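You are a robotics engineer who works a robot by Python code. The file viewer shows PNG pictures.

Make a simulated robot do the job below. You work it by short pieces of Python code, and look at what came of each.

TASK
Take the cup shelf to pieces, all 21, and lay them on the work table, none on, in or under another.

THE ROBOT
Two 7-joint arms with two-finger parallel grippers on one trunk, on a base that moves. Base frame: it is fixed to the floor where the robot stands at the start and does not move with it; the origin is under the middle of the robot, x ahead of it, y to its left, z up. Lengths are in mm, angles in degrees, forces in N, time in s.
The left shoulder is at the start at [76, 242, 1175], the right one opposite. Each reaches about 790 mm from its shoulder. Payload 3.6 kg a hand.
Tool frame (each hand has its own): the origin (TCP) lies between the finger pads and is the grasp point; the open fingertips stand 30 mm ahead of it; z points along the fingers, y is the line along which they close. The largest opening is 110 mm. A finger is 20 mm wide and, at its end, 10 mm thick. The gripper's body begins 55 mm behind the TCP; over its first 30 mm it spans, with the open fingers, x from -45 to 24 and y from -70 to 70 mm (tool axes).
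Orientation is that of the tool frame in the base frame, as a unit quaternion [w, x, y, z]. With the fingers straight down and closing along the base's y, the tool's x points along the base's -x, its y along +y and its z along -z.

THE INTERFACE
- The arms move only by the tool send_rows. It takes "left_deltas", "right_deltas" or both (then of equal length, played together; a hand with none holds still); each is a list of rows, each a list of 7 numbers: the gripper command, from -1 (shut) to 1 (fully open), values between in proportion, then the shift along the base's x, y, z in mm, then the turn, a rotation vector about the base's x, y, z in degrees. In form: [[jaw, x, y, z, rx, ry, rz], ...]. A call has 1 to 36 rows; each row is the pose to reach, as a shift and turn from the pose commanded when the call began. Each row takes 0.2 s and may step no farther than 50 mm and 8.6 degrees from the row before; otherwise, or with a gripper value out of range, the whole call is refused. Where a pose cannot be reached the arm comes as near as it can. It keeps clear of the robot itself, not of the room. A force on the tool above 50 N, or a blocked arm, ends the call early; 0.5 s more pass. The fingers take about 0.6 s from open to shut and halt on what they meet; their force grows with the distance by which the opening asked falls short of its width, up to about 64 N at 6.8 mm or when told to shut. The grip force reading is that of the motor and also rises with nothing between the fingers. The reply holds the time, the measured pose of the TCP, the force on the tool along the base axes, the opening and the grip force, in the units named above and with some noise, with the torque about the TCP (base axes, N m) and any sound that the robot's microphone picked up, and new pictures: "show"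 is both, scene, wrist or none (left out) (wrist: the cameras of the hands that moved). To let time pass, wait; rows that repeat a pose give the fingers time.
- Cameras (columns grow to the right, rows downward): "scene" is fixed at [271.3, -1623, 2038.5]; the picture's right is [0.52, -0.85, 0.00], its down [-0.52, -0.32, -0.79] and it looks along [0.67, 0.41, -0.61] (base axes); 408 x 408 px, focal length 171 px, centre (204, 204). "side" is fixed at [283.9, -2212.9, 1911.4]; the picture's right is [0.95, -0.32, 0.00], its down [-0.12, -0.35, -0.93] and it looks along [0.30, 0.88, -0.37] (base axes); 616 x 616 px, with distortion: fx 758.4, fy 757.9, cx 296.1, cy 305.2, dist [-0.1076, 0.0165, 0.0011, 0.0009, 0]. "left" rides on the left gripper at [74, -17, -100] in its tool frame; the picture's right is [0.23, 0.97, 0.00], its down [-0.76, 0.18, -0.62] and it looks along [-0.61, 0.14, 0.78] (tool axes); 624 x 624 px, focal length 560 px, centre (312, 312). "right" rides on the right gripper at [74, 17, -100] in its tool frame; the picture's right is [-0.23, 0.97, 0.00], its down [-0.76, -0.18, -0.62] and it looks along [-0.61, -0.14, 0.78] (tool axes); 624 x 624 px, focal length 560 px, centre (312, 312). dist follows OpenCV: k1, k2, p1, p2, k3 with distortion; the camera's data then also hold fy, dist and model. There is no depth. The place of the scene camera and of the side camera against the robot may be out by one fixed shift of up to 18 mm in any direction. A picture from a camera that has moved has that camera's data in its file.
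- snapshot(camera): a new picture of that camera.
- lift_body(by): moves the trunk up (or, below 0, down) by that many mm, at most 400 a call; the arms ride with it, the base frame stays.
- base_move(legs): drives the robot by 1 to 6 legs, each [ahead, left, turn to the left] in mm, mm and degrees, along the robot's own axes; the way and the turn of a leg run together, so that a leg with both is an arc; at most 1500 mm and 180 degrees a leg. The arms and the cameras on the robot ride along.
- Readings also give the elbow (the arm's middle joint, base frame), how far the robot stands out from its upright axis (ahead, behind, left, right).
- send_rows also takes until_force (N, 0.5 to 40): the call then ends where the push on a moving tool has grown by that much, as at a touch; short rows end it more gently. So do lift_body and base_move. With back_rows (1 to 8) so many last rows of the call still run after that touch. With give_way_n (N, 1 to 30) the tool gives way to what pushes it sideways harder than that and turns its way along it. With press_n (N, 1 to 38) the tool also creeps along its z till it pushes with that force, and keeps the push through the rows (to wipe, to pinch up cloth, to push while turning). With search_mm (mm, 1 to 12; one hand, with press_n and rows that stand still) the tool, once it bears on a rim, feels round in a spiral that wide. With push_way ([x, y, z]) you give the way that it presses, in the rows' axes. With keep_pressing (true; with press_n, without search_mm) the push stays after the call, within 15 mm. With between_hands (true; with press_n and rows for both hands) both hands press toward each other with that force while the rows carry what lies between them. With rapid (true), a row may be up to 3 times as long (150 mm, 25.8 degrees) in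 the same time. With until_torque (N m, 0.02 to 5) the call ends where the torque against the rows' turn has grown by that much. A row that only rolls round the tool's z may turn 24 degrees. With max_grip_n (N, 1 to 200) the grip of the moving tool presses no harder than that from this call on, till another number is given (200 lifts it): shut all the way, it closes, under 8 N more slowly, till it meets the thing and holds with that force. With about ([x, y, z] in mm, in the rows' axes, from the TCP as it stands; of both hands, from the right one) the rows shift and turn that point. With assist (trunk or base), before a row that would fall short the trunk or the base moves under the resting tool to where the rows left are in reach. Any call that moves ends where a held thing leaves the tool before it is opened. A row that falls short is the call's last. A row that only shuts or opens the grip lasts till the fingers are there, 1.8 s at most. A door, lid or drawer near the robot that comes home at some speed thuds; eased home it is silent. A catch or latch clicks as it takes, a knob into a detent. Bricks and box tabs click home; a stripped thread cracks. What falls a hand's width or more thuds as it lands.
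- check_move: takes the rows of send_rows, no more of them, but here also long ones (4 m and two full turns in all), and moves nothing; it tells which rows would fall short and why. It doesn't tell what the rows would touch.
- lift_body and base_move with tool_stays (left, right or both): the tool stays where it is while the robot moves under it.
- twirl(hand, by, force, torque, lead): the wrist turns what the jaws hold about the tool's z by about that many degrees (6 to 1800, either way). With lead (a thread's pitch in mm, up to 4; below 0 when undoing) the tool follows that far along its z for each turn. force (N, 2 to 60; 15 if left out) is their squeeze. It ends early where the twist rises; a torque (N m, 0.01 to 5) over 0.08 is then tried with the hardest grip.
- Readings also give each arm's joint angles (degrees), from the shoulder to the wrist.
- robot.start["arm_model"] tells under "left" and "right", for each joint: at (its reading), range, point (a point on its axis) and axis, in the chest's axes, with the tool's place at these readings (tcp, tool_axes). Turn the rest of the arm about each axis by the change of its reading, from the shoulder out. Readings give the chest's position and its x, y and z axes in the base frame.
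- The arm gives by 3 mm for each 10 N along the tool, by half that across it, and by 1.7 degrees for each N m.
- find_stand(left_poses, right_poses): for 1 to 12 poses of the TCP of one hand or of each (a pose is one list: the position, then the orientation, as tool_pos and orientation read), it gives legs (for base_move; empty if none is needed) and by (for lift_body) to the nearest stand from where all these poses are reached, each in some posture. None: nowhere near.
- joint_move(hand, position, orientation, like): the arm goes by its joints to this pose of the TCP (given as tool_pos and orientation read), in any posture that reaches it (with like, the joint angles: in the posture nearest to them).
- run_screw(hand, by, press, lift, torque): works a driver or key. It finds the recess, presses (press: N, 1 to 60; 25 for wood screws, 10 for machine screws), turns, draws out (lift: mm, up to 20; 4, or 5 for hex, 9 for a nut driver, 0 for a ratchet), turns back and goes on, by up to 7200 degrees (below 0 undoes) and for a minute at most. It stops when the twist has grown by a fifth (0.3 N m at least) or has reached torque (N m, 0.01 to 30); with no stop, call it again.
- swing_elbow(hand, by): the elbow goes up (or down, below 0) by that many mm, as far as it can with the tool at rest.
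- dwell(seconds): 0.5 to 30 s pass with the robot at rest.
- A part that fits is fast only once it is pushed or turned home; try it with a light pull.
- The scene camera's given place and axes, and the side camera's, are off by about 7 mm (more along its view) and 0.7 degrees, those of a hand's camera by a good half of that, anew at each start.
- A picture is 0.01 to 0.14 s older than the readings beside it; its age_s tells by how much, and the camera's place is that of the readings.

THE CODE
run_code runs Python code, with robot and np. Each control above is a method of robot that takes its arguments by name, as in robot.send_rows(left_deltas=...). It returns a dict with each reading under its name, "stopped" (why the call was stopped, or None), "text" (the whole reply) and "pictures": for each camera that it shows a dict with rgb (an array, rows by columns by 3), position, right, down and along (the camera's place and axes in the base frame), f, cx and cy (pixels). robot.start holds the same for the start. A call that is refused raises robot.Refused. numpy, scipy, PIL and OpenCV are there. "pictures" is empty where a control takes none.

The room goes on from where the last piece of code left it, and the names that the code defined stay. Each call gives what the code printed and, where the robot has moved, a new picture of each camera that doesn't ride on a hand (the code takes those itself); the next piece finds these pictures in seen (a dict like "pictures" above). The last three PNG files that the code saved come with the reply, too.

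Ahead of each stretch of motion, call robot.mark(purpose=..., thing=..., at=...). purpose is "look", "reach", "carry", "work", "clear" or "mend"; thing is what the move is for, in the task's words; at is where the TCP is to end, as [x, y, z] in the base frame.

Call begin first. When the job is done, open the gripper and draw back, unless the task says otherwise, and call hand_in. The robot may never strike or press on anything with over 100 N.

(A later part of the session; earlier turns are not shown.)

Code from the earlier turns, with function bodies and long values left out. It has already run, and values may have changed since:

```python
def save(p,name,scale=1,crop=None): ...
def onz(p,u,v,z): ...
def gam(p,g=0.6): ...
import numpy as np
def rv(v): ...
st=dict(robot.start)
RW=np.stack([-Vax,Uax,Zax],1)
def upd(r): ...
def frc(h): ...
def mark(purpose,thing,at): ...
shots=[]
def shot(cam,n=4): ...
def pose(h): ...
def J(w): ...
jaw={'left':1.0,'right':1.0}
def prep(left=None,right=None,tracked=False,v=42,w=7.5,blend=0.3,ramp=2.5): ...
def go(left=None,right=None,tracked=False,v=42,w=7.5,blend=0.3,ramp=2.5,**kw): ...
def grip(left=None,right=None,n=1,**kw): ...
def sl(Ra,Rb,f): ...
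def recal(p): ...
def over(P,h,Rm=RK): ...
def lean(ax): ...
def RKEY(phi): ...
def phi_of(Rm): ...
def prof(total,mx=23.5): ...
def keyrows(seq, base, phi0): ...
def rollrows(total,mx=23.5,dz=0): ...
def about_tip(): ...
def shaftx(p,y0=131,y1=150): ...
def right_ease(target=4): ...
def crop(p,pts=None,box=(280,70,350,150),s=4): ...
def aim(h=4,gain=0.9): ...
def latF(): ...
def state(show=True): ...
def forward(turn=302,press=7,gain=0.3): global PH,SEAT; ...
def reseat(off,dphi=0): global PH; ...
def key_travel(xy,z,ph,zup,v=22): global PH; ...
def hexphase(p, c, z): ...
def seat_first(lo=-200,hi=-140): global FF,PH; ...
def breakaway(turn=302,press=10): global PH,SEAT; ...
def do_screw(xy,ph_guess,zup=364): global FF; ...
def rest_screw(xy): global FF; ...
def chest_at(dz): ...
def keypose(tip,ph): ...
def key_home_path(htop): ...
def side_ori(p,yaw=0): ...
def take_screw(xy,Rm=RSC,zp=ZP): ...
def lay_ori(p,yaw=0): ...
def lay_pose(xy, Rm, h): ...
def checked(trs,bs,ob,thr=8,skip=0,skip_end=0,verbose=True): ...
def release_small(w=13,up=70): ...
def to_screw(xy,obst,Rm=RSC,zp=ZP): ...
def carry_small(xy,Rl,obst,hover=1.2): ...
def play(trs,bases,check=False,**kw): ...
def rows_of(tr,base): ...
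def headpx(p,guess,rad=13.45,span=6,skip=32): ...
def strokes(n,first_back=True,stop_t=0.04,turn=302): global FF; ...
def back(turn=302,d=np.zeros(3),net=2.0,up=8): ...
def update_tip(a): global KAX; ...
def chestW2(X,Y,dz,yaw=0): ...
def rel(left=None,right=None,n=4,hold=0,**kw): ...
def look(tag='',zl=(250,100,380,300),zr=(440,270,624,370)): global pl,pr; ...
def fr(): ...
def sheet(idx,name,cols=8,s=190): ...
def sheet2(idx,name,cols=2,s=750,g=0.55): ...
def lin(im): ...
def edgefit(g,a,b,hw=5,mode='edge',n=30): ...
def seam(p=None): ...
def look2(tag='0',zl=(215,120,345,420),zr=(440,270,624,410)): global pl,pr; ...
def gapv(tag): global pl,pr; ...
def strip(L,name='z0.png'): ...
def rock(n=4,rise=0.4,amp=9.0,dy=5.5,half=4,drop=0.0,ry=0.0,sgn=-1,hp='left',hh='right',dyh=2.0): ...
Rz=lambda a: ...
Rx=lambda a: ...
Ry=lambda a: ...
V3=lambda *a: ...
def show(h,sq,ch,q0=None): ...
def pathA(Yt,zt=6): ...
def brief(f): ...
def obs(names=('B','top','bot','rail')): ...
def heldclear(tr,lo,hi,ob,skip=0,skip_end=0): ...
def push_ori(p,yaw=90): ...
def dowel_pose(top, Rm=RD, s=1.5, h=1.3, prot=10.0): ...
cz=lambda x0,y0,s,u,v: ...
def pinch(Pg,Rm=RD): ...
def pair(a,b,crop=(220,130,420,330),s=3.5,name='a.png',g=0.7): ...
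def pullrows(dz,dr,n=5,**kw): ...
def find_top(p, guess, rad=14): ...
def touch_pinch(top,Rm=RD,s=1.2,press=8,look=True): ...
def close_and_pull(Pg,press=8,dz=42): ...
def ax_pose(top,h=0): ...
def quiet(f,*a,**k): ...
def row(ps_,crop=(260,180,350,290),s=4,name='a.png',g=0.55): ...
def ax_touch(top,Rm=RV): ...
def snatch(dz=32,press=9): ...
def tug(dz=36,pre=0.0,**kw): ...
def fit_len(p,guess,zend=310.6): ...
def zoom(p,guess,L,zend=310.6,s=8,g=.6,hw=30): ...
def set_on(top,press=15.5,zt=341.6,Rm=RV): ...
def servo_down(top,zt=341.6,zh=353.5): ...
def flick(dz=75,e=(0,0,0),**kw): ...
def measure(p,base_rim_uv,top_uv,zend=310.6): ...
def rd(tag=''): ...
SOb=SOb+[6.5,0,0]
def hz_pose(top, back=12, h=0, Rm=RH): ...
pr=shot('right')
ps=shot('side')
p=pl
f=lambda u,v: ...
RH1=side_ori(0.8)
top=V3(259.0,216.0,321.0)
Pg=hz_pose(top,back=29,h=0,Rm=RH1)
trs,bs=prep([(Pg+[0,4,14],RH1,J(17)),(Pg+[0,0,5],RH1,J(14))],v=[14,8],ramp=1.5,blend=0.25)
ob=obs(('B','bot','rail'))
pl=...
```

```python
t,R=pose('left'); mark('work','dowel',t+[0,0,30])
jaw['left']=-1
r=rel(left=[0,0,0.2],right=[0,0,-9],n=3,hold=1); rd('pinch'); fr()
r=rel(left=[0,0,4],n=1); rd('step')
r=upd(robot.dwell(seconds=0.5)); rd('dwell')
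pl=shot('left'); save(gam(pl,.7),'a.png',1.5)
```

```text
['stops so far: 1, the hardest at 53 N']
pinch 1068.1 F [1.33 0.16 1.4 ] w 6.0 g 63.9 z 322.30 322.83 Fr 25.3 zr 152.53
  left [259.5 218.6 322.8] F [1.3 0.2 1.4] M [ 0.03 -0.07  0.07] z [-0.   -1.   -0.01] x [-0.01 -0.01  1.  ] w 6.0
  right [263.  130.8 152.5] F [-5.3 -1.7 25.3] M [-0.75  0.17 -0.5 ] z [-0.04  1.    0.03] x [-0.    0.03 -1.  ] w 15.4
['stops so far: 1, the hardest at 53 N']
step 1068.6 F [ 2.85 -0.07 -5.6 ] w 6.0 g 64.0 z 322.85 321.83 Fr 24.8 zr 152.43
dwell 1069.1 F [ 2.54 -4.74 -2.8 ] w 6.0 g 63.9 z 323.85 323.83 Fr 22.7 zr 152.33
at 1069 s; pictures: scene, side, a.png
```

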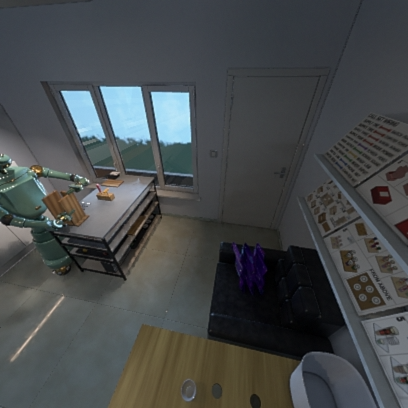

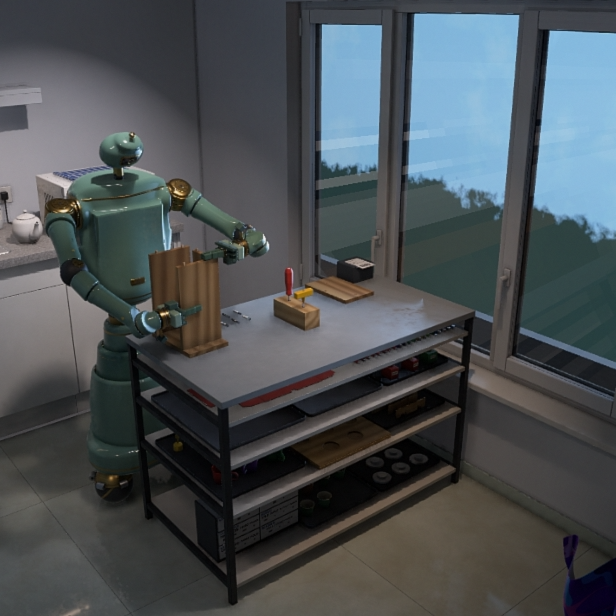

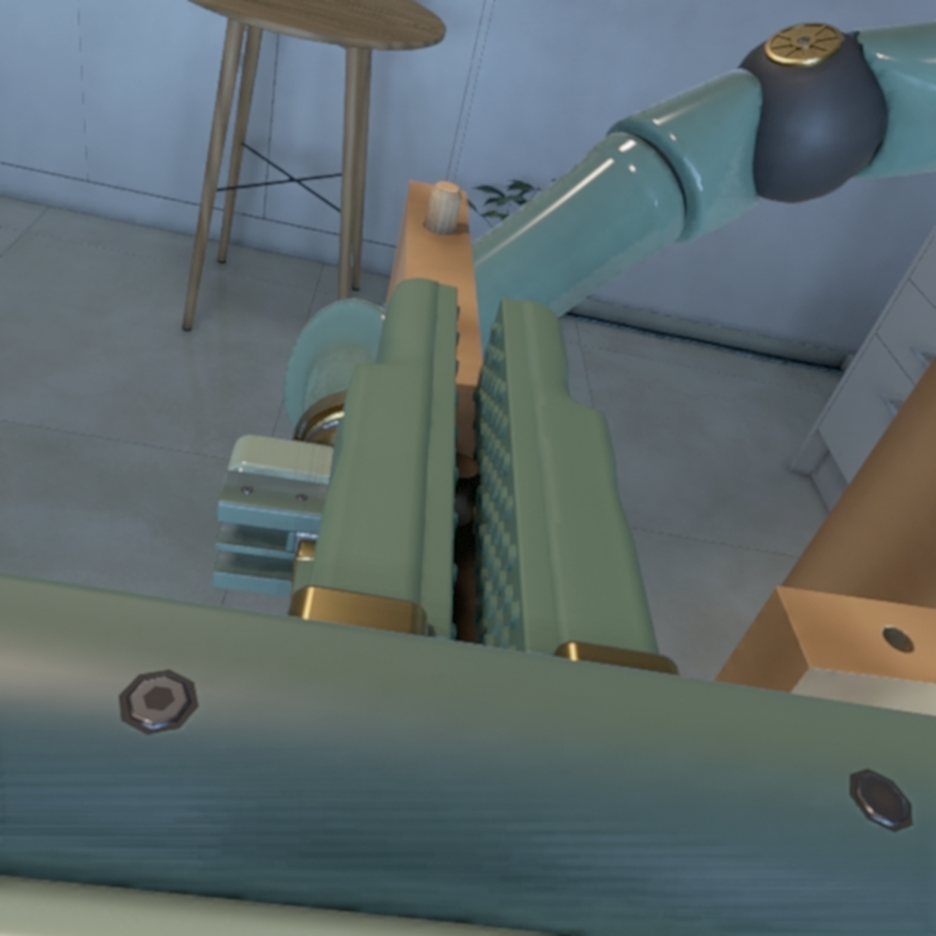

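```python
t,R=pose('left'); mark('work','dowel',t+[0,0,33])
Lr=[[-1,0,0,z,0,0,0] for z in(-3,-5.5,-5.5,-5.0,33,33)]
Rr=[[-1,0,0,z,0,0,0] for z in(-1,-2,-3,-3.5,-3.5,-3.5)]
t0=st['clock']; r=upd(robot.send_rows(left_deltas=Lr,right_deltas=Rr)); print(r['text'][:1500]); print(round(st['clock']-t0,2)); fr()
pl=shot('left'); save(gam(pl,.7),'a.png',1.5)
```

```text
clock: 1070.9
left_tool_pos: [769.6, 183.0, 1161.2]
left_orientation: [-0.693, -0.12, 0.7, -0.122]
left_force: [0.3, -0.4, 0.1]
left_torque: [0.01, 0.02, 0.0]
left_gripper_width: 0.0
left_grasp_force: 49.3
left_joint angles: [61.4, 36.1, -44.5, 85.0, -61.8, 69.8, -88.6]
left_elbow: [983.4, 522.2, 1089.5]
right_tool_pos: [690.9, 148.1, 955.1]
right_orientation: [0.706, -0.133, 0.681, 0.139]
right_force: [-0.8, 3.1, 3.6]
right_torque: [0.08, -0.18, 0.24]
right_gripper_width: 15.4
right_grasp_force: 63.4
right_joint angles: [73.2, 18.4, -104.4, 51.9, -3.5, 72.1, 33.2]
right_elbow: [321.3, 233.1, 1097.9]
left joints allow a turn about the tool's z of: [80.0, -320.0]
right joints allow a turn about the tool's z of: [160.0, -220.0]
trunk travel left (down, up): [-340.0, 423.0]
robot x, y, heading: [504.0, 659.5, -70.2]
stands out: [610.0, 292.0, 488.0, 386.0]
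chest position: [516.4, 620.0, 1226.4]
chest axes: [[0.3357, -0.9351, -0.1139], [0.9412, 0.3379, -0.0002], [0.0387, -0.1072, 0.9935]]
stops so far: 1, the hardest at 53 N
stopped in row 6 (left hand): the held thing left the tool; the commanded pose is now the measured one
1.8
  left [260.5 219.8 358.2] F [0.5 0.1 0.1] M [-0.02  0.02  0.  ] z [-0.   -1.   -0.01] x [-0.   -0.01  1.  ] w 0.0
  right [266.7 133.9 152.1] F [-3.2  0.3  3.6] M [0.2  0.01 0.24] z [-0.04  1.    0.04] x [-0.    0.04 -1.  ] w 15.4
at 1071 s; pictures: scene, side, a.png
```

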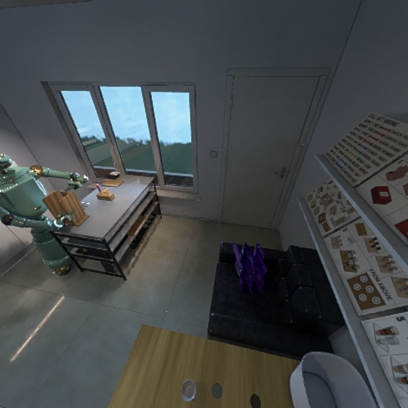

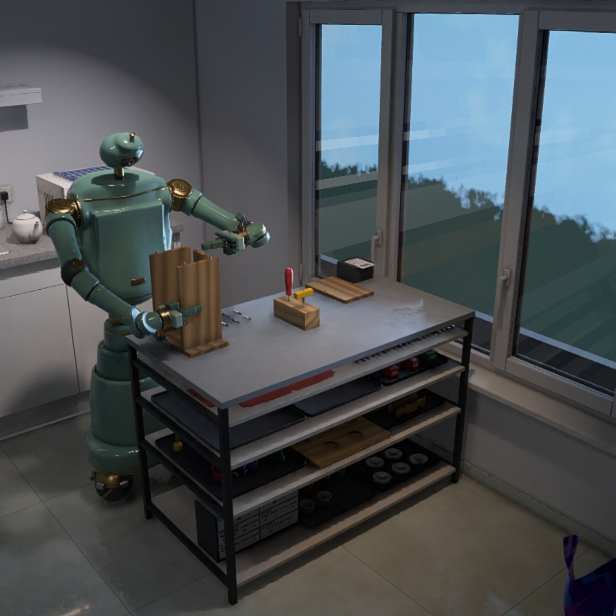

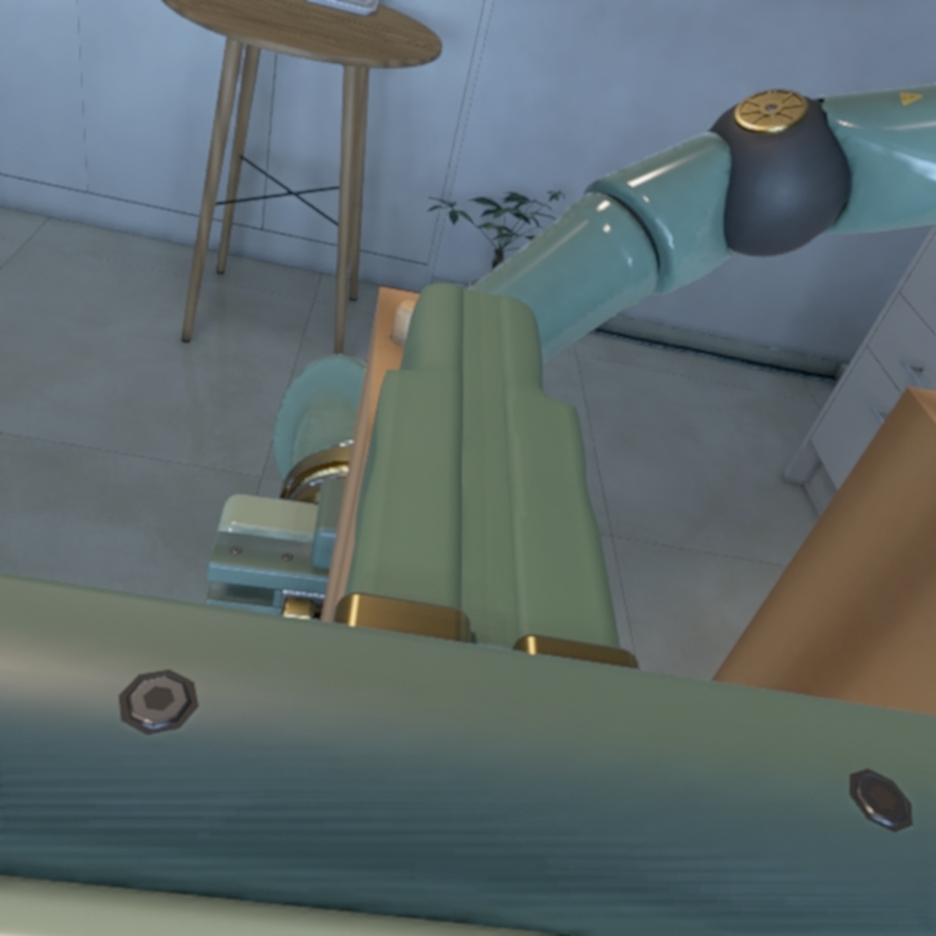

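```python
t,R=pose('left'); mark('mend','dowel',t)
grip(left=J(24),n=1)
pl=shot('left',6); save(gam(pl,.7),'a.png',1.5); save(gam(pl,.7),'b.png',6,(220,280,360,440)); fr()
```

```text
left [260.  219.9 357.8] F [ 0.8 -0.3  0.9] M [-0.01  0.01 -0.01] z [-0.01 -1.   -0.01] x [-0.01 -0.01  1.  ] w 23.9
  right [266.7 134.  152.2] F [-2.5 -0.8  5.3] M [0.25 0.05 0.42] z [-0.04  1.    0.04] x [-0.    0.04 -1.  ] w 15.4
at 1072 s; pictures: scene, side, a.png, b.png
```

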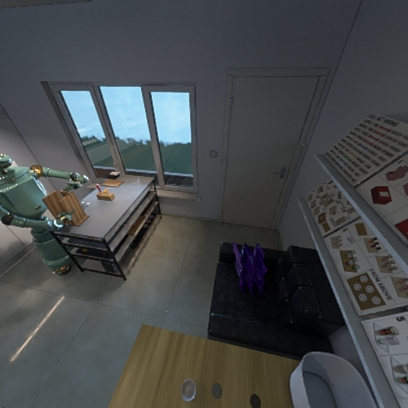

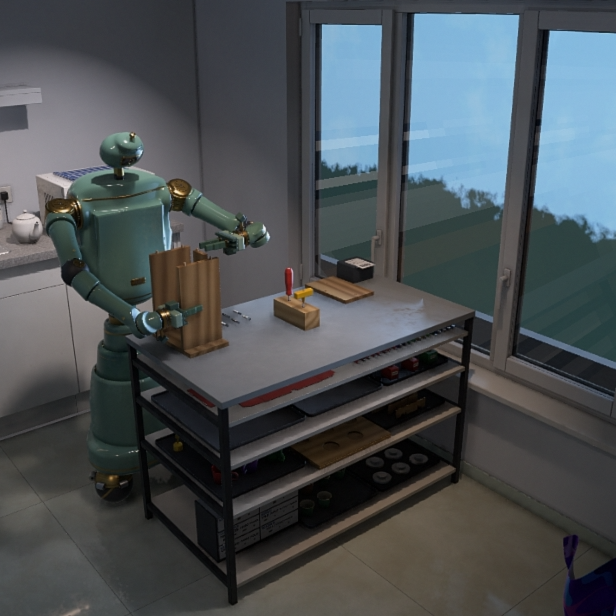

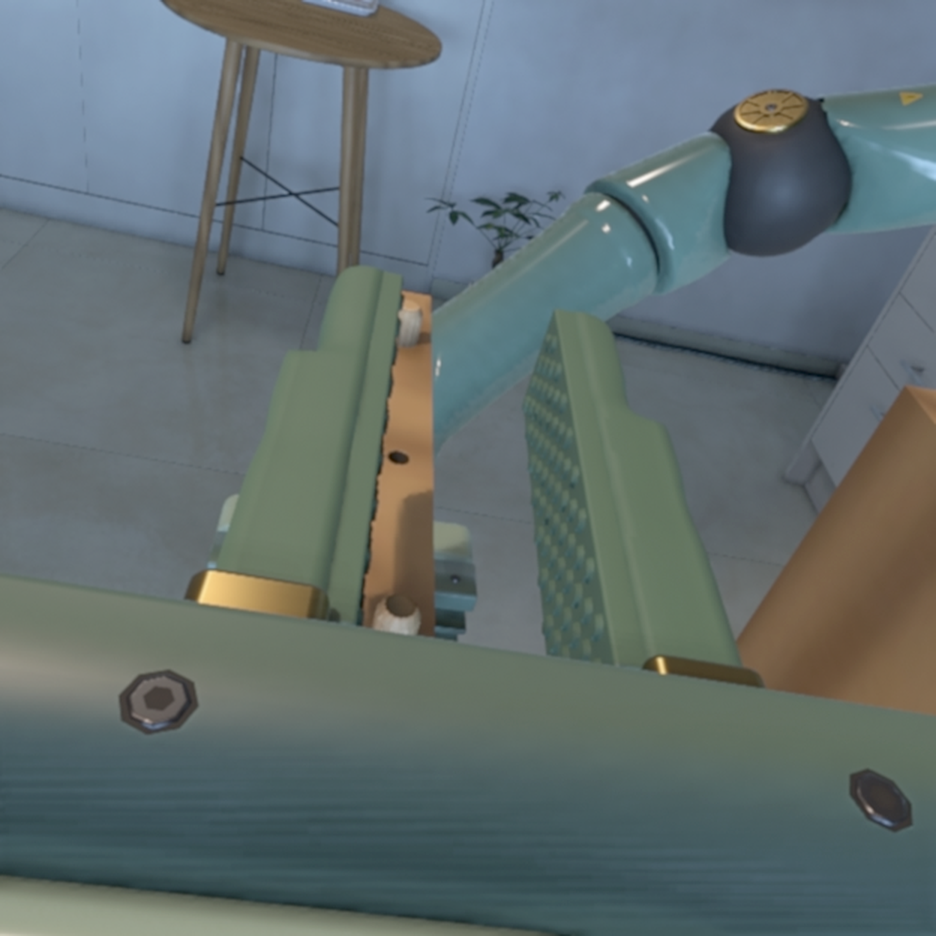

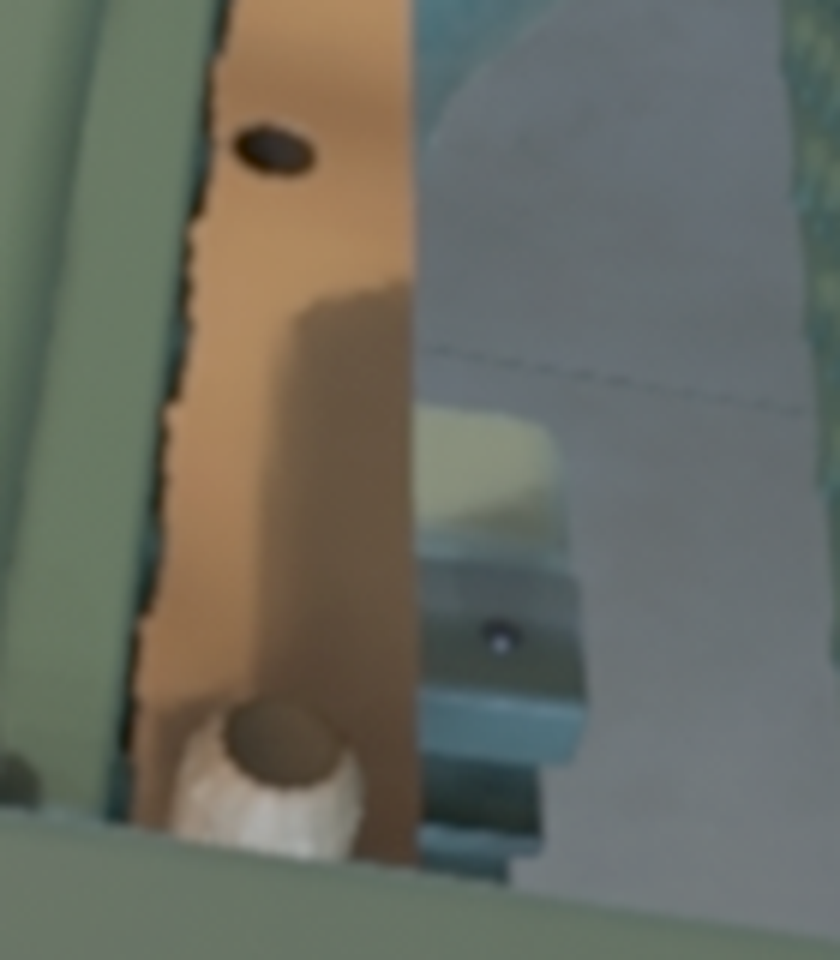

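```python
print(len(shots),type(shots[-1]))
Ls=[s for s in shots if (s if isinstance(s,dict) else s[-1])['rgb'].shape[0]==624][-7:]
def hgt(p,hole,topuv,zend=311.0):
    h=onz(p,*hole,zend); out=[]
    for z in (321,323,325,327): out.append((z,(onz(p,*topuv,z)-h).round(1)))
    return h.round(1),out
print(hgt(pl,cz(220,280,6,275,150),cz(220,280,6,281,744)))
for s in Ls: print((s if isinstance(s,dict) else s[-1])['position'].round(1))
```

```text
366 <class 'dict'>
(array([265.1, 165.8, 311. ]), [(321, array([-2. , 52.6, 10. ])), (323, array([-1.7, 54.4, 12. ])), (325, array([-1.5, 56.1, 14. ])), (327, array([-1.2, 57.9, 16. ]))])
[277.2 338.4 416.7]
[277.2 338.4 416.7]
[249.6  33.   70.9]
[276.  314.7 393. ]
[276.2 312.9 396.7]
[276.7 314.7 430.4]
[276.2 314.9 429.9]
at 1072 s; pictures: none, as the robot has not moved
```

```python
RH2=side_ori(1.0,2.0)
top=V3(263.2,217.5,321.0)
Pg=hz_pose(top,back=44,h=0,Rm=RH2); print(Pg,RH2[:,2])
mark('reach','dowel',Pg)
trs,bs=prep([(Pg+[0,2,16],RH2,J(19)),(Pg+[0,0,5],RH2,J(14))],v=[16,8],ramp=1.5,blend=0.25)
ob=obs(('B','bot','rail'))
if checked(trs,bs,ob,thr=4):
    play(trs,bs)
    r=quiet(go,[(Pg+[0,0,-6],RH2,J(13))],v=2.8,ramp=1,blend=0.1,until_force=2.5)
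    t,R=pose('left'); print('touch',bool(r['stopped']),'err',t-Pg,frc('left')); fr()
    pl=shot('left'); save(gam(pl,.7),'a.png',1.5)
```

```text
[263.69 203.34 320.55] [ 0.03 -1.   -0.02]
left 5 margin 58 err 0.0 [ 60.  35. -48.  84. -61.  65. -90.] [(('body', 'rail'), 21.1, 4), (('finger', 'rail'), 30.5, 1)]
touch True err [0.99 0.67 0.11] [ 0.87 -0.53  1.6 ]
  left [264.3 205.  320.8] F [ 0.9 -0.5  1.6] M [-0.02  0.02 -0.01] z [ 0.03 -1.   -0.02] x [ 0.   -0.02  1.  ] w 14.0
  right [266.5 133.8 152. ] F [-2.3  1.5  3.6] M [-0.26  0.03 -0.48] z [-0.04  1.    0.04] x [-0.    0.04 -1.  ] w 15.4
at 1075 s; pictures: scene, side, a.png
```

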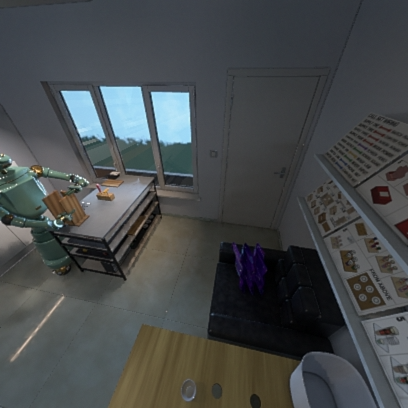

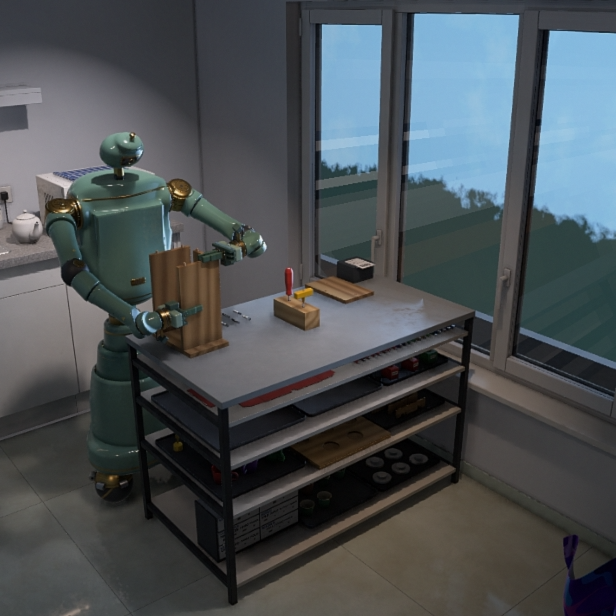

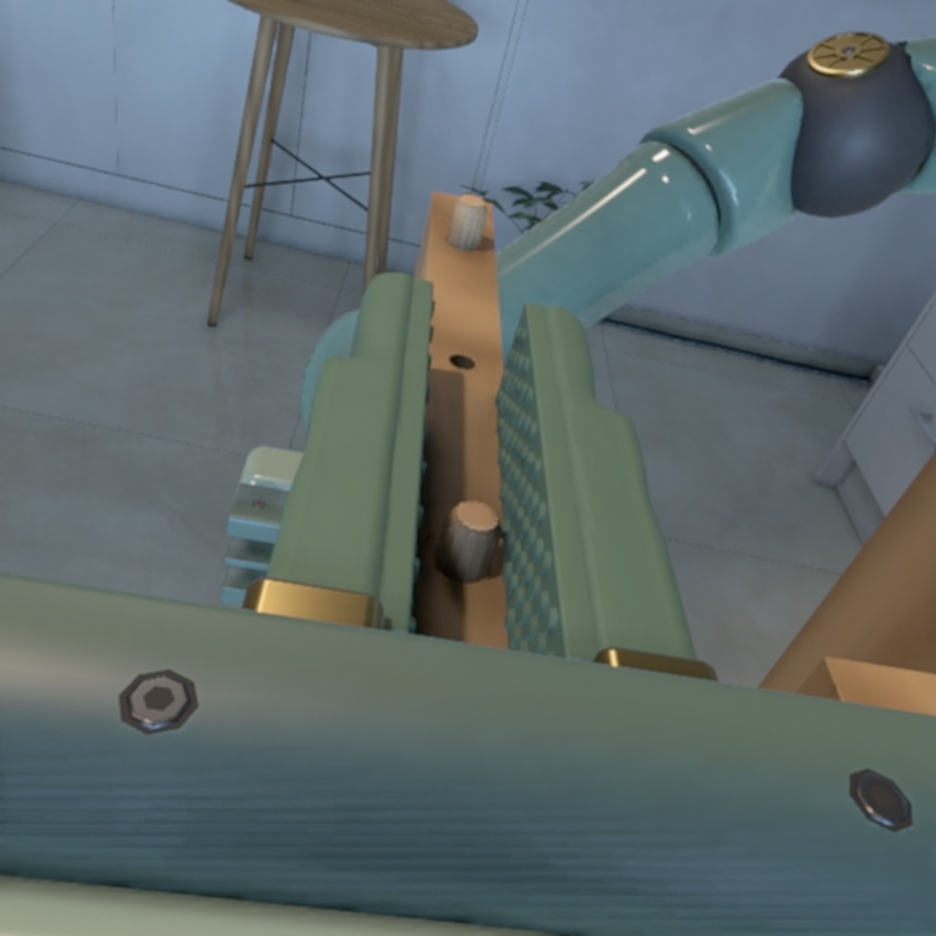

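```python
p0=pl
t,R=pose('left'); mark('work','dowel',t+[0,-5,10])
jaw['left']=-1
r=quiet(rel,left=[-1.3,0,-2.5],right=[0,0,-9,-3,0,0],n=3,hold=0); rd('pinch'); fr()
def claw(angs,press=0.0,**kw):
    t,R=pose('left'); piv=R@np.array([-10,0,30.]); ax=-R[:,1]*np.sign(np.cross(-R[:,1],-R[:,2])[2])
    rows=[]
    for a in angs:
        d=piv-rv(ax*a)@piv+[0,0,-press]; rows.append([-1]+[float(x) for x in np.r_[RW@d,RW@(ax*a)]])
    t0=st['clock']; r=upd(robot.send_rows(left_deltas=rows,**kw)); print(ax.round(2),r['stopped'],round(st['clock']-t0,2),[l for l in r['text'].split('\n') if 'sound' in l or 'stop' in l]); fr(); return r
pa=shot('left')
print(st['left_gripper_width'])
save(gam(pa,.7),'a.png',1.5)
```

```text
pinch 1076.0 F [-0.77  4.95  5.2 ] w 6.1 g 64.0 z 321.57 321.93 Fr 21.5 zr 151.73
  left [262.9 204.4 321.9] F [-0.8  5.   5.2] M [-0.03  0.01 -0.07] z [ 0.03 -1.   -0.01] x [-0.   -0.01  1.  ] w 6.1
  right [266.6 133.6 151.7] F [-0.8  0.3 21.5] M [ 0.29  0.19 -0.3 ] z [-0.04  1.    0.02] x [-0.    0.02 -1.  ] w 15.5
6.1
at 1076 s; pictures: scene, side, a.png
```

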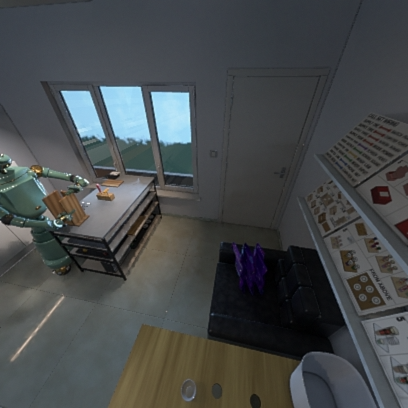

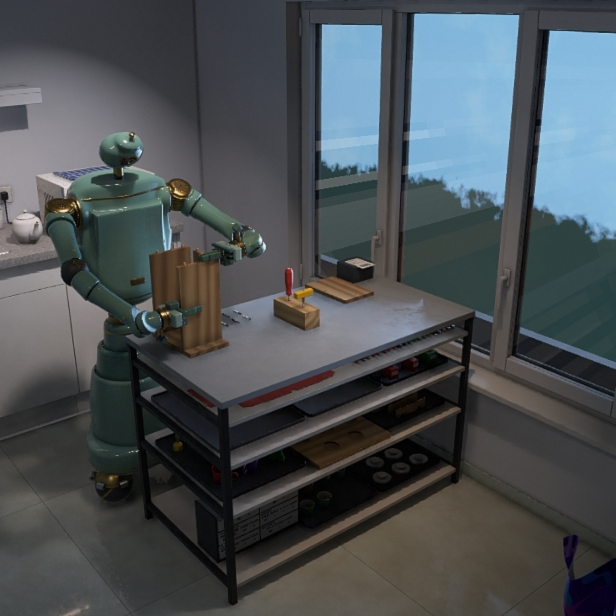

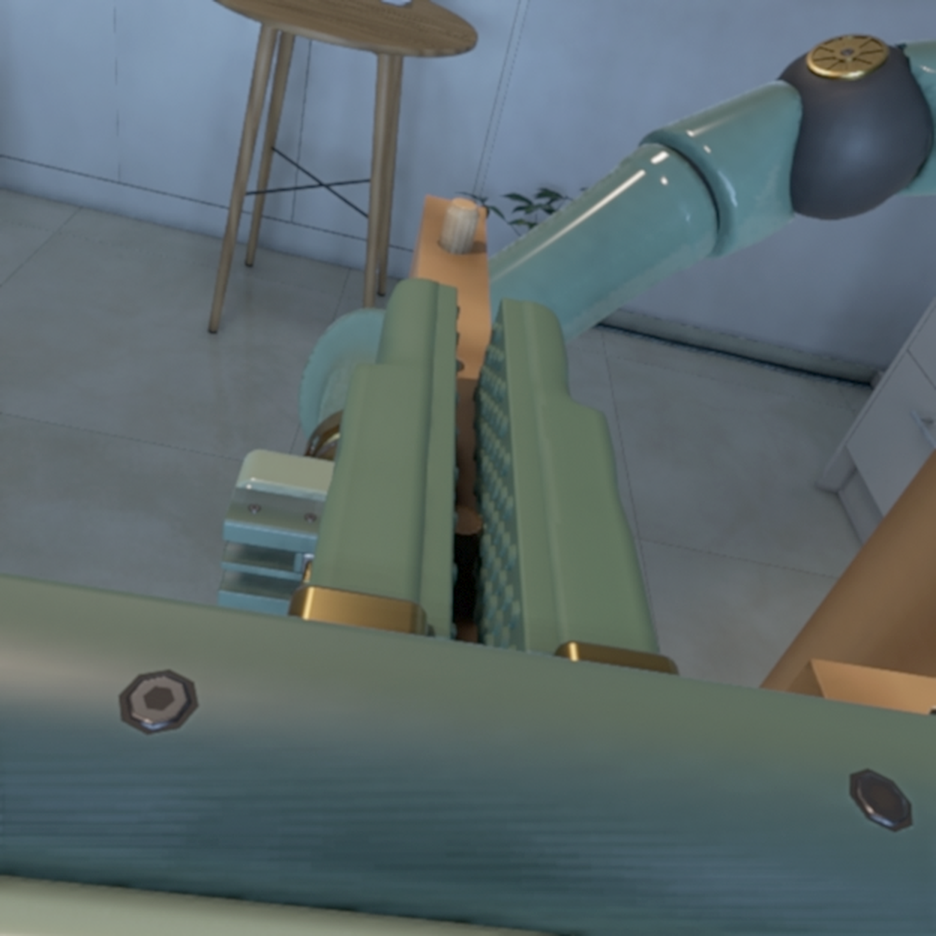

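```python
r=quiet(rel,left=[0,0,-2],right=[0,0,-4,-3,0,0],n=1); fr()
try:
    r=claw([19],press=4,rapid=True,until_torque=1.9)
except robot.Refused as e:
    print('refused',e); r=claw([19],press=4,rapid=True)
pb=shot('left'); save(gam(pb,.7),'a.png',1.5)
```

```text
left [262.4 204.5 322.3] F [ 3.4 -0.  12.4] M [ 0.18 -0.03 -0.06] z [ 0.03 -1.   -0.01] x [-0.01 -0.01  1.  ] w 6.1
  right [266.2 133.  151.2] F [-1.7 -0.  27.2] M [ 0.72 -0.08 -0.12] z [-0.04  1.   -0.02] x [ 0.   -0.02 -1.  ] w 15.4
[1.   0.03 0.  ] None 0.7 ['stops so far: 1, the hardest at 53 N']
  left [262.6 201.7 329.1] F [ 3.3  3.8 14.2] M [-1.45 -0.    0.01] z [ 0.04 -0.95 -0.3 ] x [ 0.01 -0.3   0.95] w 6.1
  right [266.1 133.  150.8] F [-1.6 -1.3 26.4] M [ 0.53 -0.02  0.11] z [-0.04  1.   -0.04] x [ 0.   -0.04 -1.  ] w 16.0
at 1077 s; pictures: scene, side, a.png
```

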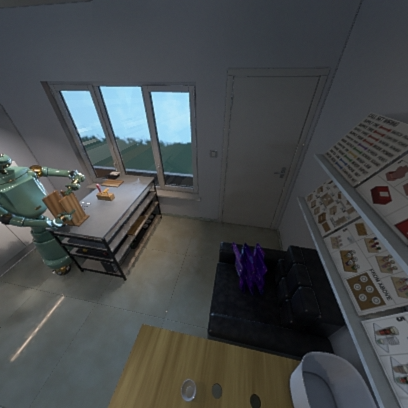

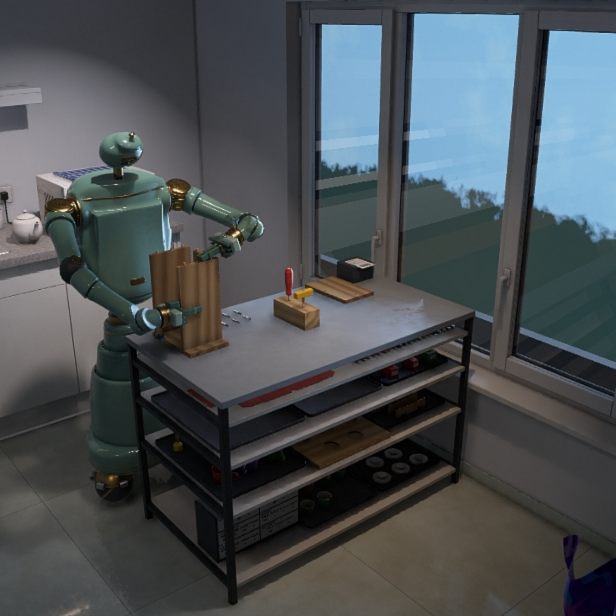

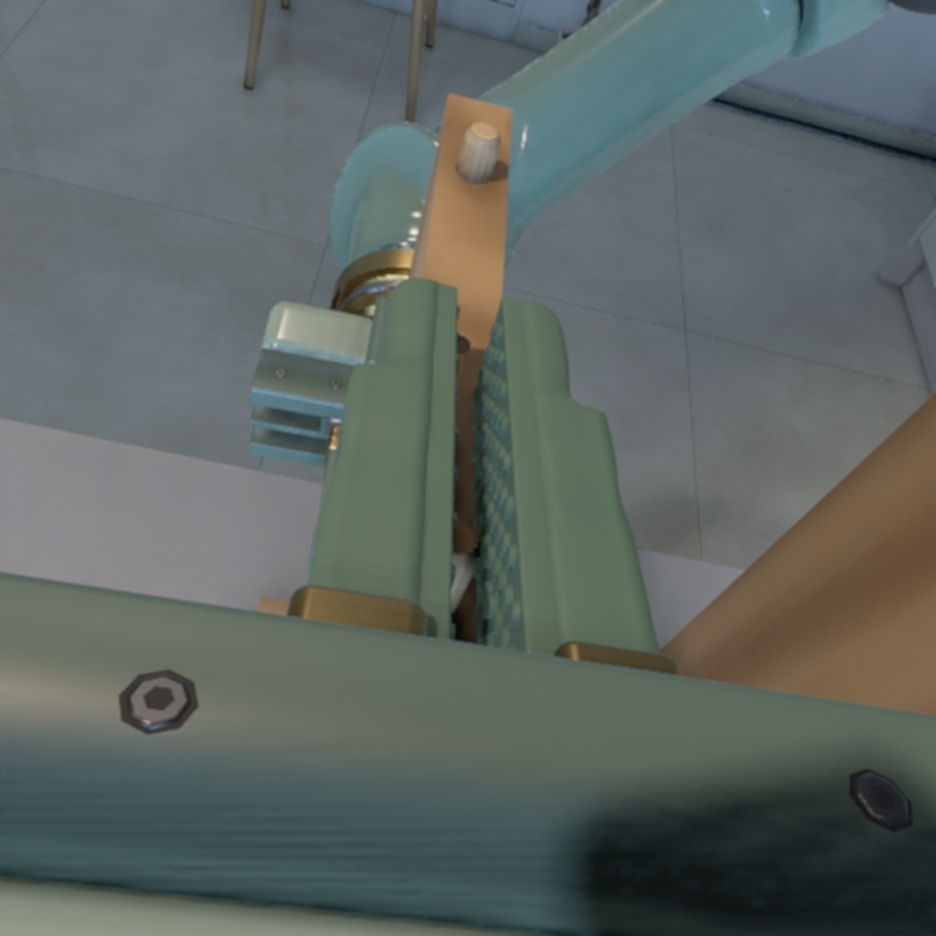

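```python
pb=shot('left',6); save(gam(pb,.55),'a.png',6,(260,300,360,440)); fr()
t,R=pose('left')
for p_,nm in((pa,'before'),(pb,'after')):
    print(nm,p_['position'].round(1))
for z in (321,324,327,330,333): print(z,onz(pb,464/1.5,537/1.5,z).round(1), onz(pa,467/1.5,520/1.5,z).round(1))
print(onz(pb,458/1.5,344/1.5,311),onz(pb,483/1.5,131/1.5,321),onz(pa,463/1.5,204/1.5,321))
r=upd(robot.dwell(seconds=0.5)); fr()
```

```text
left [262.6 201.7 329.1] F [ 3.3  3.8 14.2] M [-1.45 -0.    0.01] z [ 0.04 -0.95 -0.3 ] x [ 0.01 -0.3   0.95] w 6.1
  right [266.1 133.  150.8] F [-1.6 -1.3 26.4] M [ 0.53 -0.02  0.11] z [-0.04  1.   -0.04] x [ 0.   -0.04 -1.  ] w 16.0
before [275.1 301.  394.1]
after [274.  273.1 425.3]
321 [257.8 212.7 321. ] [261.1 220.  321. ]
324 [258.3 214.4 324. ] [261.7 223.3 324. ]
327 [258.8 216.2 327. ] [262.2 226.6 327. ]
330 [259.2 217.9 330. ] [262.8 230.  330. ]
333 [259.7 219.7 333. ] [263.4 233.3 333. ]
[261.77 167.05 311.  ] [264.29 116.38 321.  ] [265.99 115.52 321.  ]
  left [262.2 203.1 329.5] F [ 2.9  3.6 17.3] M [ 0.12 -0.01  0.06] z [ 0.04 -0.95 -0.32] x [ 0.01 -0.32  0.95] w 6.1
  right [265.4 133.8 149.1] F [-1.9 -2.7 26.6] M [ 0.27 -0.04  0.7 ] z [-0.04  1.   -0.04] x [ 0.   -0.04 -1.  ] w 16.0
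at 1078 s; pictures: scene, side, a.png
```

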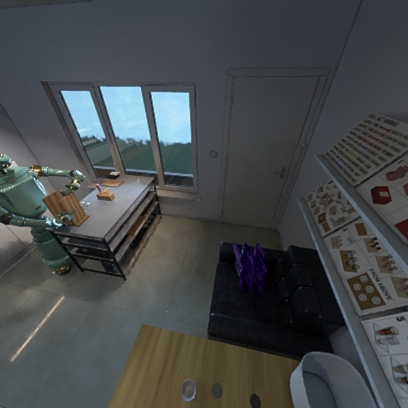

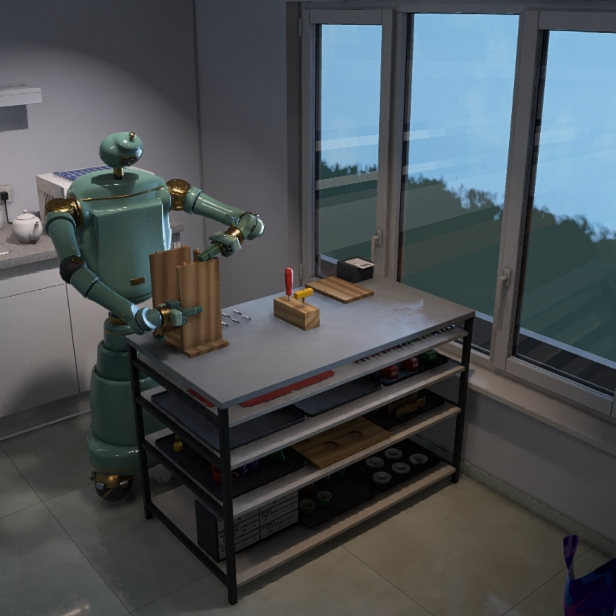

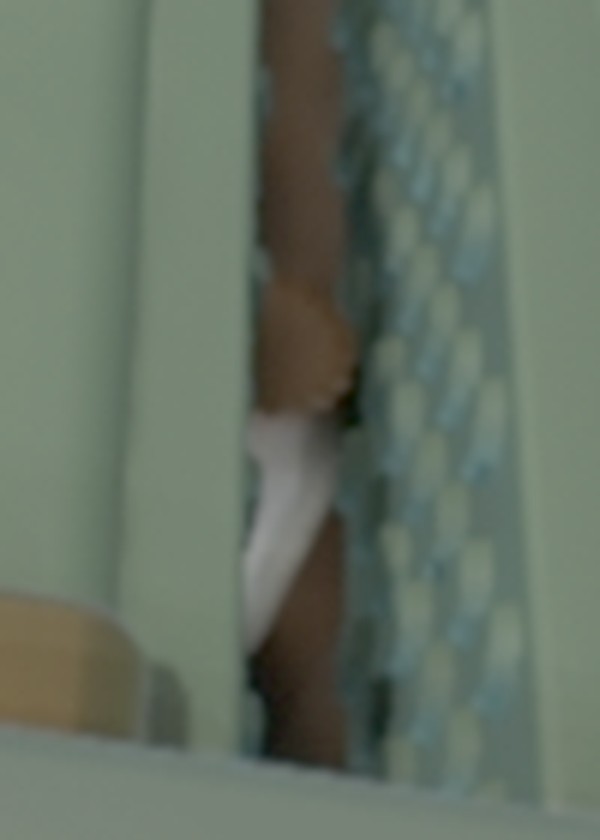

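```python
RH3=side_ori(10,2.0)
ax_=V3(261.3,219.8,311.0)
Pt=ax_+[0,0,3.0]-RH3@np.array([-10,0,30.])+V3(0.1,-4.0,0); print(Pt)
mark('reach','dowel',Pt)
t,R=pose('left'); off=V3(0,0.5,8.0)
jaw['left']=J(13)
r=quiet(rel,left=off+[0,0,2],n=1); fr()
trs,bs=prep([(Pt,RH3,J(13))],v=16,ramp=1.5)
if checked(trs,bs,obs(('B','bot','rail')),thr=4): play(trs,bs)
fr(); print(pose('left')[0]-Pt)
pl=shot('left'); save(gam(pl,.7),'a.png',1.5)
```

```text
[260.43 243.59 329.06]
  left [263.3 199.4 329.9] F [-0.4 -0.1 -0.9] M [-0.02  0.01  0.04] z [ 0.04 -0.94 -0.34] x [ 0.01 -0.34  0.94] w 12.9
  right [265.8 133.9 148.7] F [-4.4 -0.7 23.3] M [ 0.25 -0.02 -0.06] z [-0.04  1.   -0.05] x [-0.   -0.05 -1.  ] w 15.9
left 5 margin 56 err 0.0 [ 65.  42. -52.  86. -64.  69. -87.] [(('body', 'rail'), 25.3, 0), (('finger', 'rail'), 31.3, 3)]
  left [261.4 246.1 327.9] F [-0.3  0.  -0.8] M [-0.   -0.03 -0.03] z [ 0.04 -0.98 -0.17] x [ 0.01 -0.17  0.99] w 12.9
  right [266.6 134.1 148.6] F [-4.1 -0.5 25.9] M [-0.2   0.01 -0.1 ] z [-0.04  1.   -0.05] x [ 0.   -0.05 -1.  ] w 15.9
[-0.16 -0.21  0.1 ]
at 1081 s; pictures: scene, side, a.png
```

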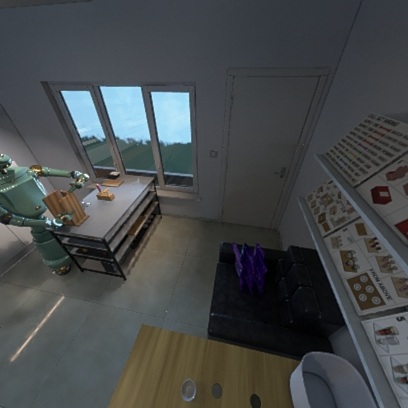

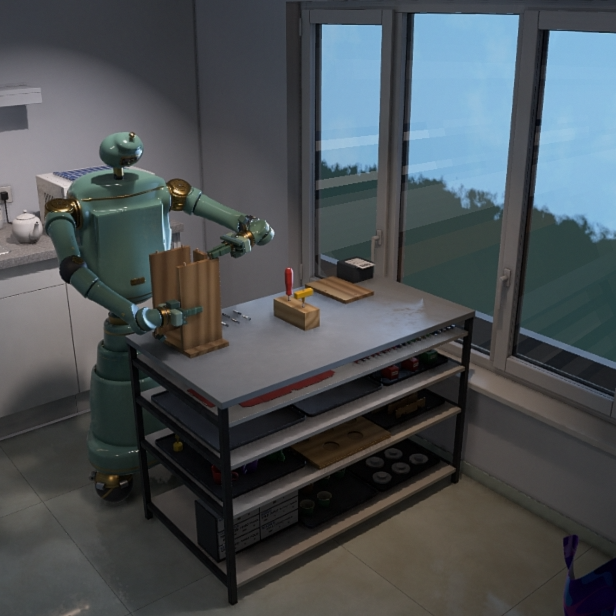

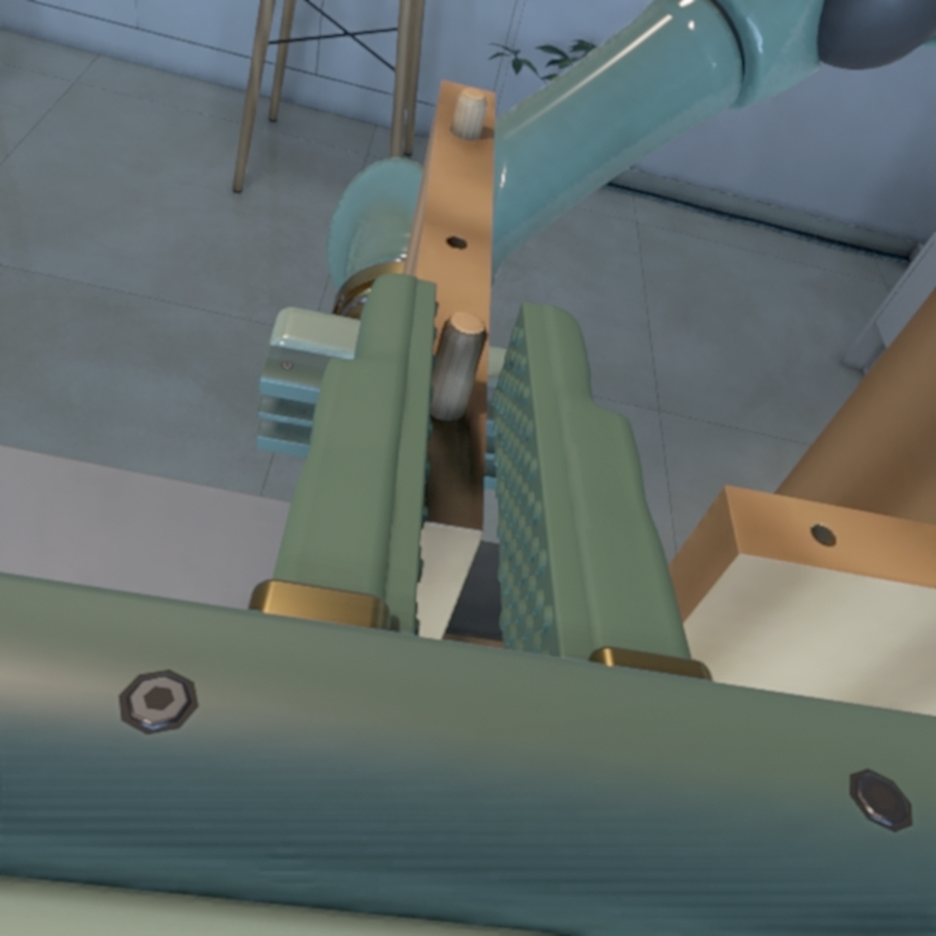

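```python
f=lambda u,v:(u/1.5-.5,v/1.5-.5)
c0,L,e=measure(pl,f(447,420),f(466,322),311); t,R=pose('left'); print(c0,L,e,R.T@(c0+[0,0,12]-t))
mark('work','dowel',t+[0,0,30])
jaw['left']=-1
r=quiet(rel,left=[0,-1.0,0],n=1); rd('pinch')
r=quiet(rel,left=[0,0,7],n=2); rd('7')
fr()
```

```text
[261.05 216.47 311.  ] 19.09999999999995 6.720565472619471 [-1.51  0.11 27.58]
pinch 1081.6 F [2.31 1.4  0.6 ] w 5.9 g 63.7 z 329.13 328.13 Fr 23.2 zr 148.53
7 1082.2 F [  0.52   3.21 -13.  ] w 5.9 g 64.4 z 330.69 330.83 Fr 24.0 zr 148.43
  left [261.2 245.5 330.8] F [  0.5   3.2 -13. ] M [ 0.33  0.02 -0.01] z [ 0.04 -0.98 -0.18] x [ 0.01 -0.18  0.98] w 5.9
  right [266.5 134.1 148.4] F [-6.4 -3.4 24. ] M [ 0.52 -0.03  0.39] z [-0.04  1.   -0.05] x [ 0.   -0.05 -1.  ] w 15.9
at 1082 s; pictures: scene, side
```

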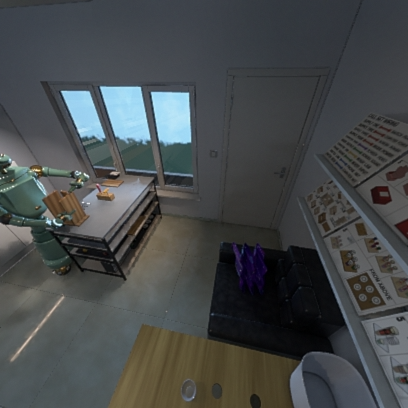

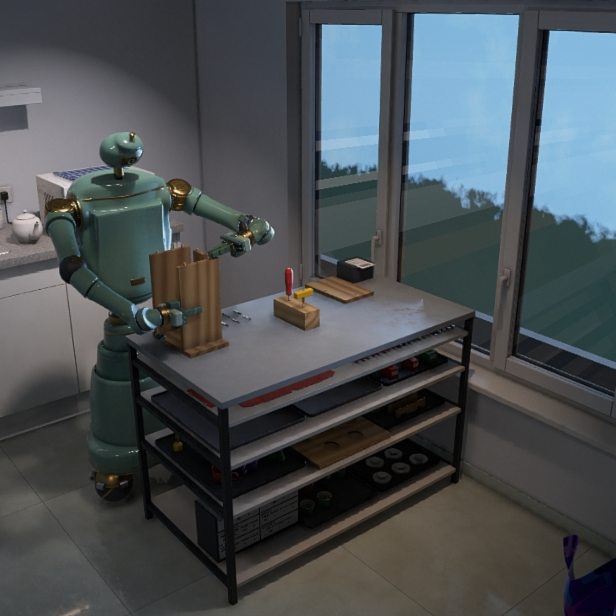

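```python
r=quiet(rel,left=[0,0.3,9],n=2); rd('16'); print(r['stopped'])
fr()
pl=shot('left'); save(gam(pl,.7),'a.png',4,(230,160,390,360))
```

```text
16 1083.2 F [-0.49 -0.46 -0.2 ] w 5.9 g 63.6 z 346.00 344.83 Fr 23.9 zr 148.33
None
  left [260.1 244.7 344.8] F [-0.5 -0.5 -0.2] M [ 0.02  0.   -0.02] z [ 0.04 -0.98 -0.17] x [ 0.   -0.17  0.99] w 5.9
  right [267.2 134.3 148.3] F [-2.   0.6 23.9] M [-0.1   0.05 -0.18] z [-0.04  1.   -0.06] x [ 0.   -0.06 -1.  ] w 15.9
at 1083 s; pictures: scene, side, a.png
```

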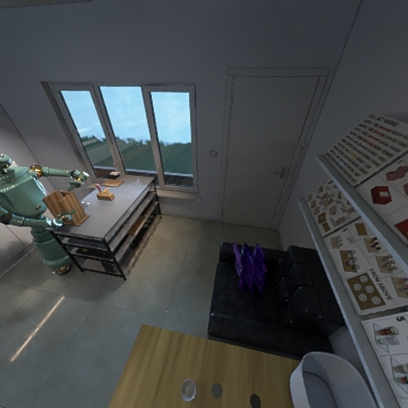

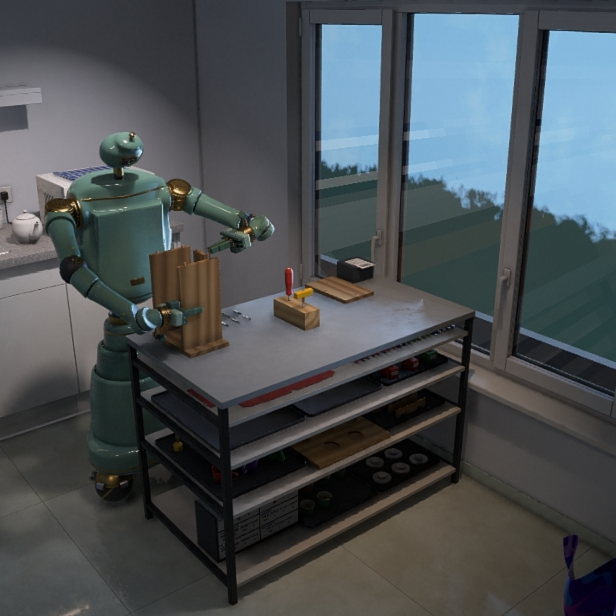

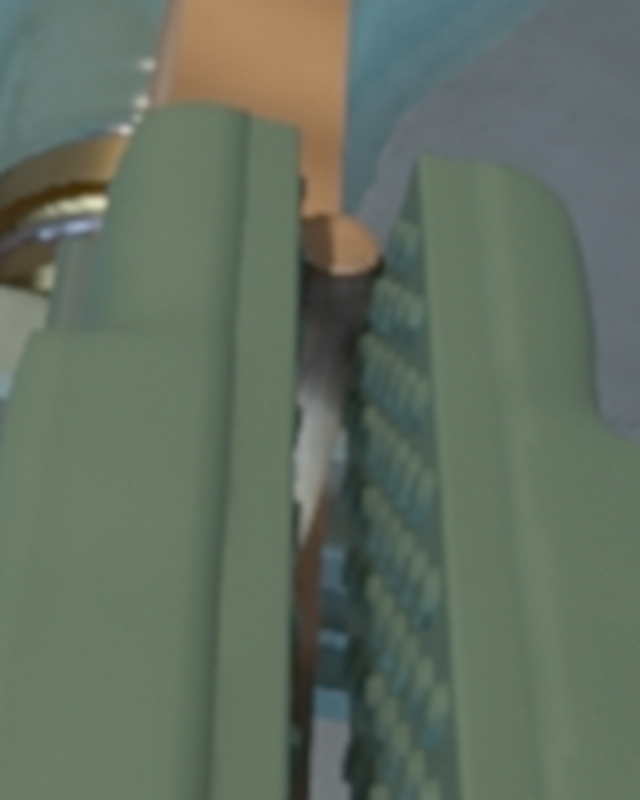

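```python
def carry_dowel(xy,Rl,obst,hover=0.6):
    t,Rt=pose('left'); Pl=lay_pose(xy,Rl,hover)
    mark('carry','dowel',Pl)
    wl=[(t+[0,6,10],Rt),([t[0]*.8+Pl[0]*.2,max(t[1]+55,310),t[2]+16],sl(Rt,Rl,.2)),([t[0]*.3+Pl[0]*.7,max(Pl[1]-10,360),250],sl(Rt,Rl,.65)),(Pl+[0,max(0,345-Pl[1])*.5,75],Rl),(Pl+[0,0,9],Rl),(Pl,Rl)]
    trs,bs=prep(wl,v=[20,42,42,42,36,6],ramp=2)
    if not checked(trs,bs,{k:v for k,v in obst.items() if k!='table'},thr=10,skip=3): return False
    r=play(trs,bs); t,Rt=pose('left'); print('down',(t+Rt@[10,0,30]),frc('left'),st['left_gripper_width'])
    return not r['stopped']
SOb=np.array(SOb,float)+[3.5,2.5,0]
ok=carry_dowel((255,420),lay_ori(10),obs())
pl=shot('left'); save(gam(pl,.7),'a.png',1.5)
```

```text
left 22 margin 44 err 0.0 [  80.   32. -103.   58. -111.   88.    0.] [(('finger', 'top'), 32.7, 0), (('body', 'key'), 40.4, 17), (('body', 'block'), 44.5, 18), (('finger', 'rail'), 54.6, 0)]
down [263.03 419.44  -1.67] [0.64 1.79 0.9 ] 5.9
at 1089 s; pictures: scene, side, a.png
```

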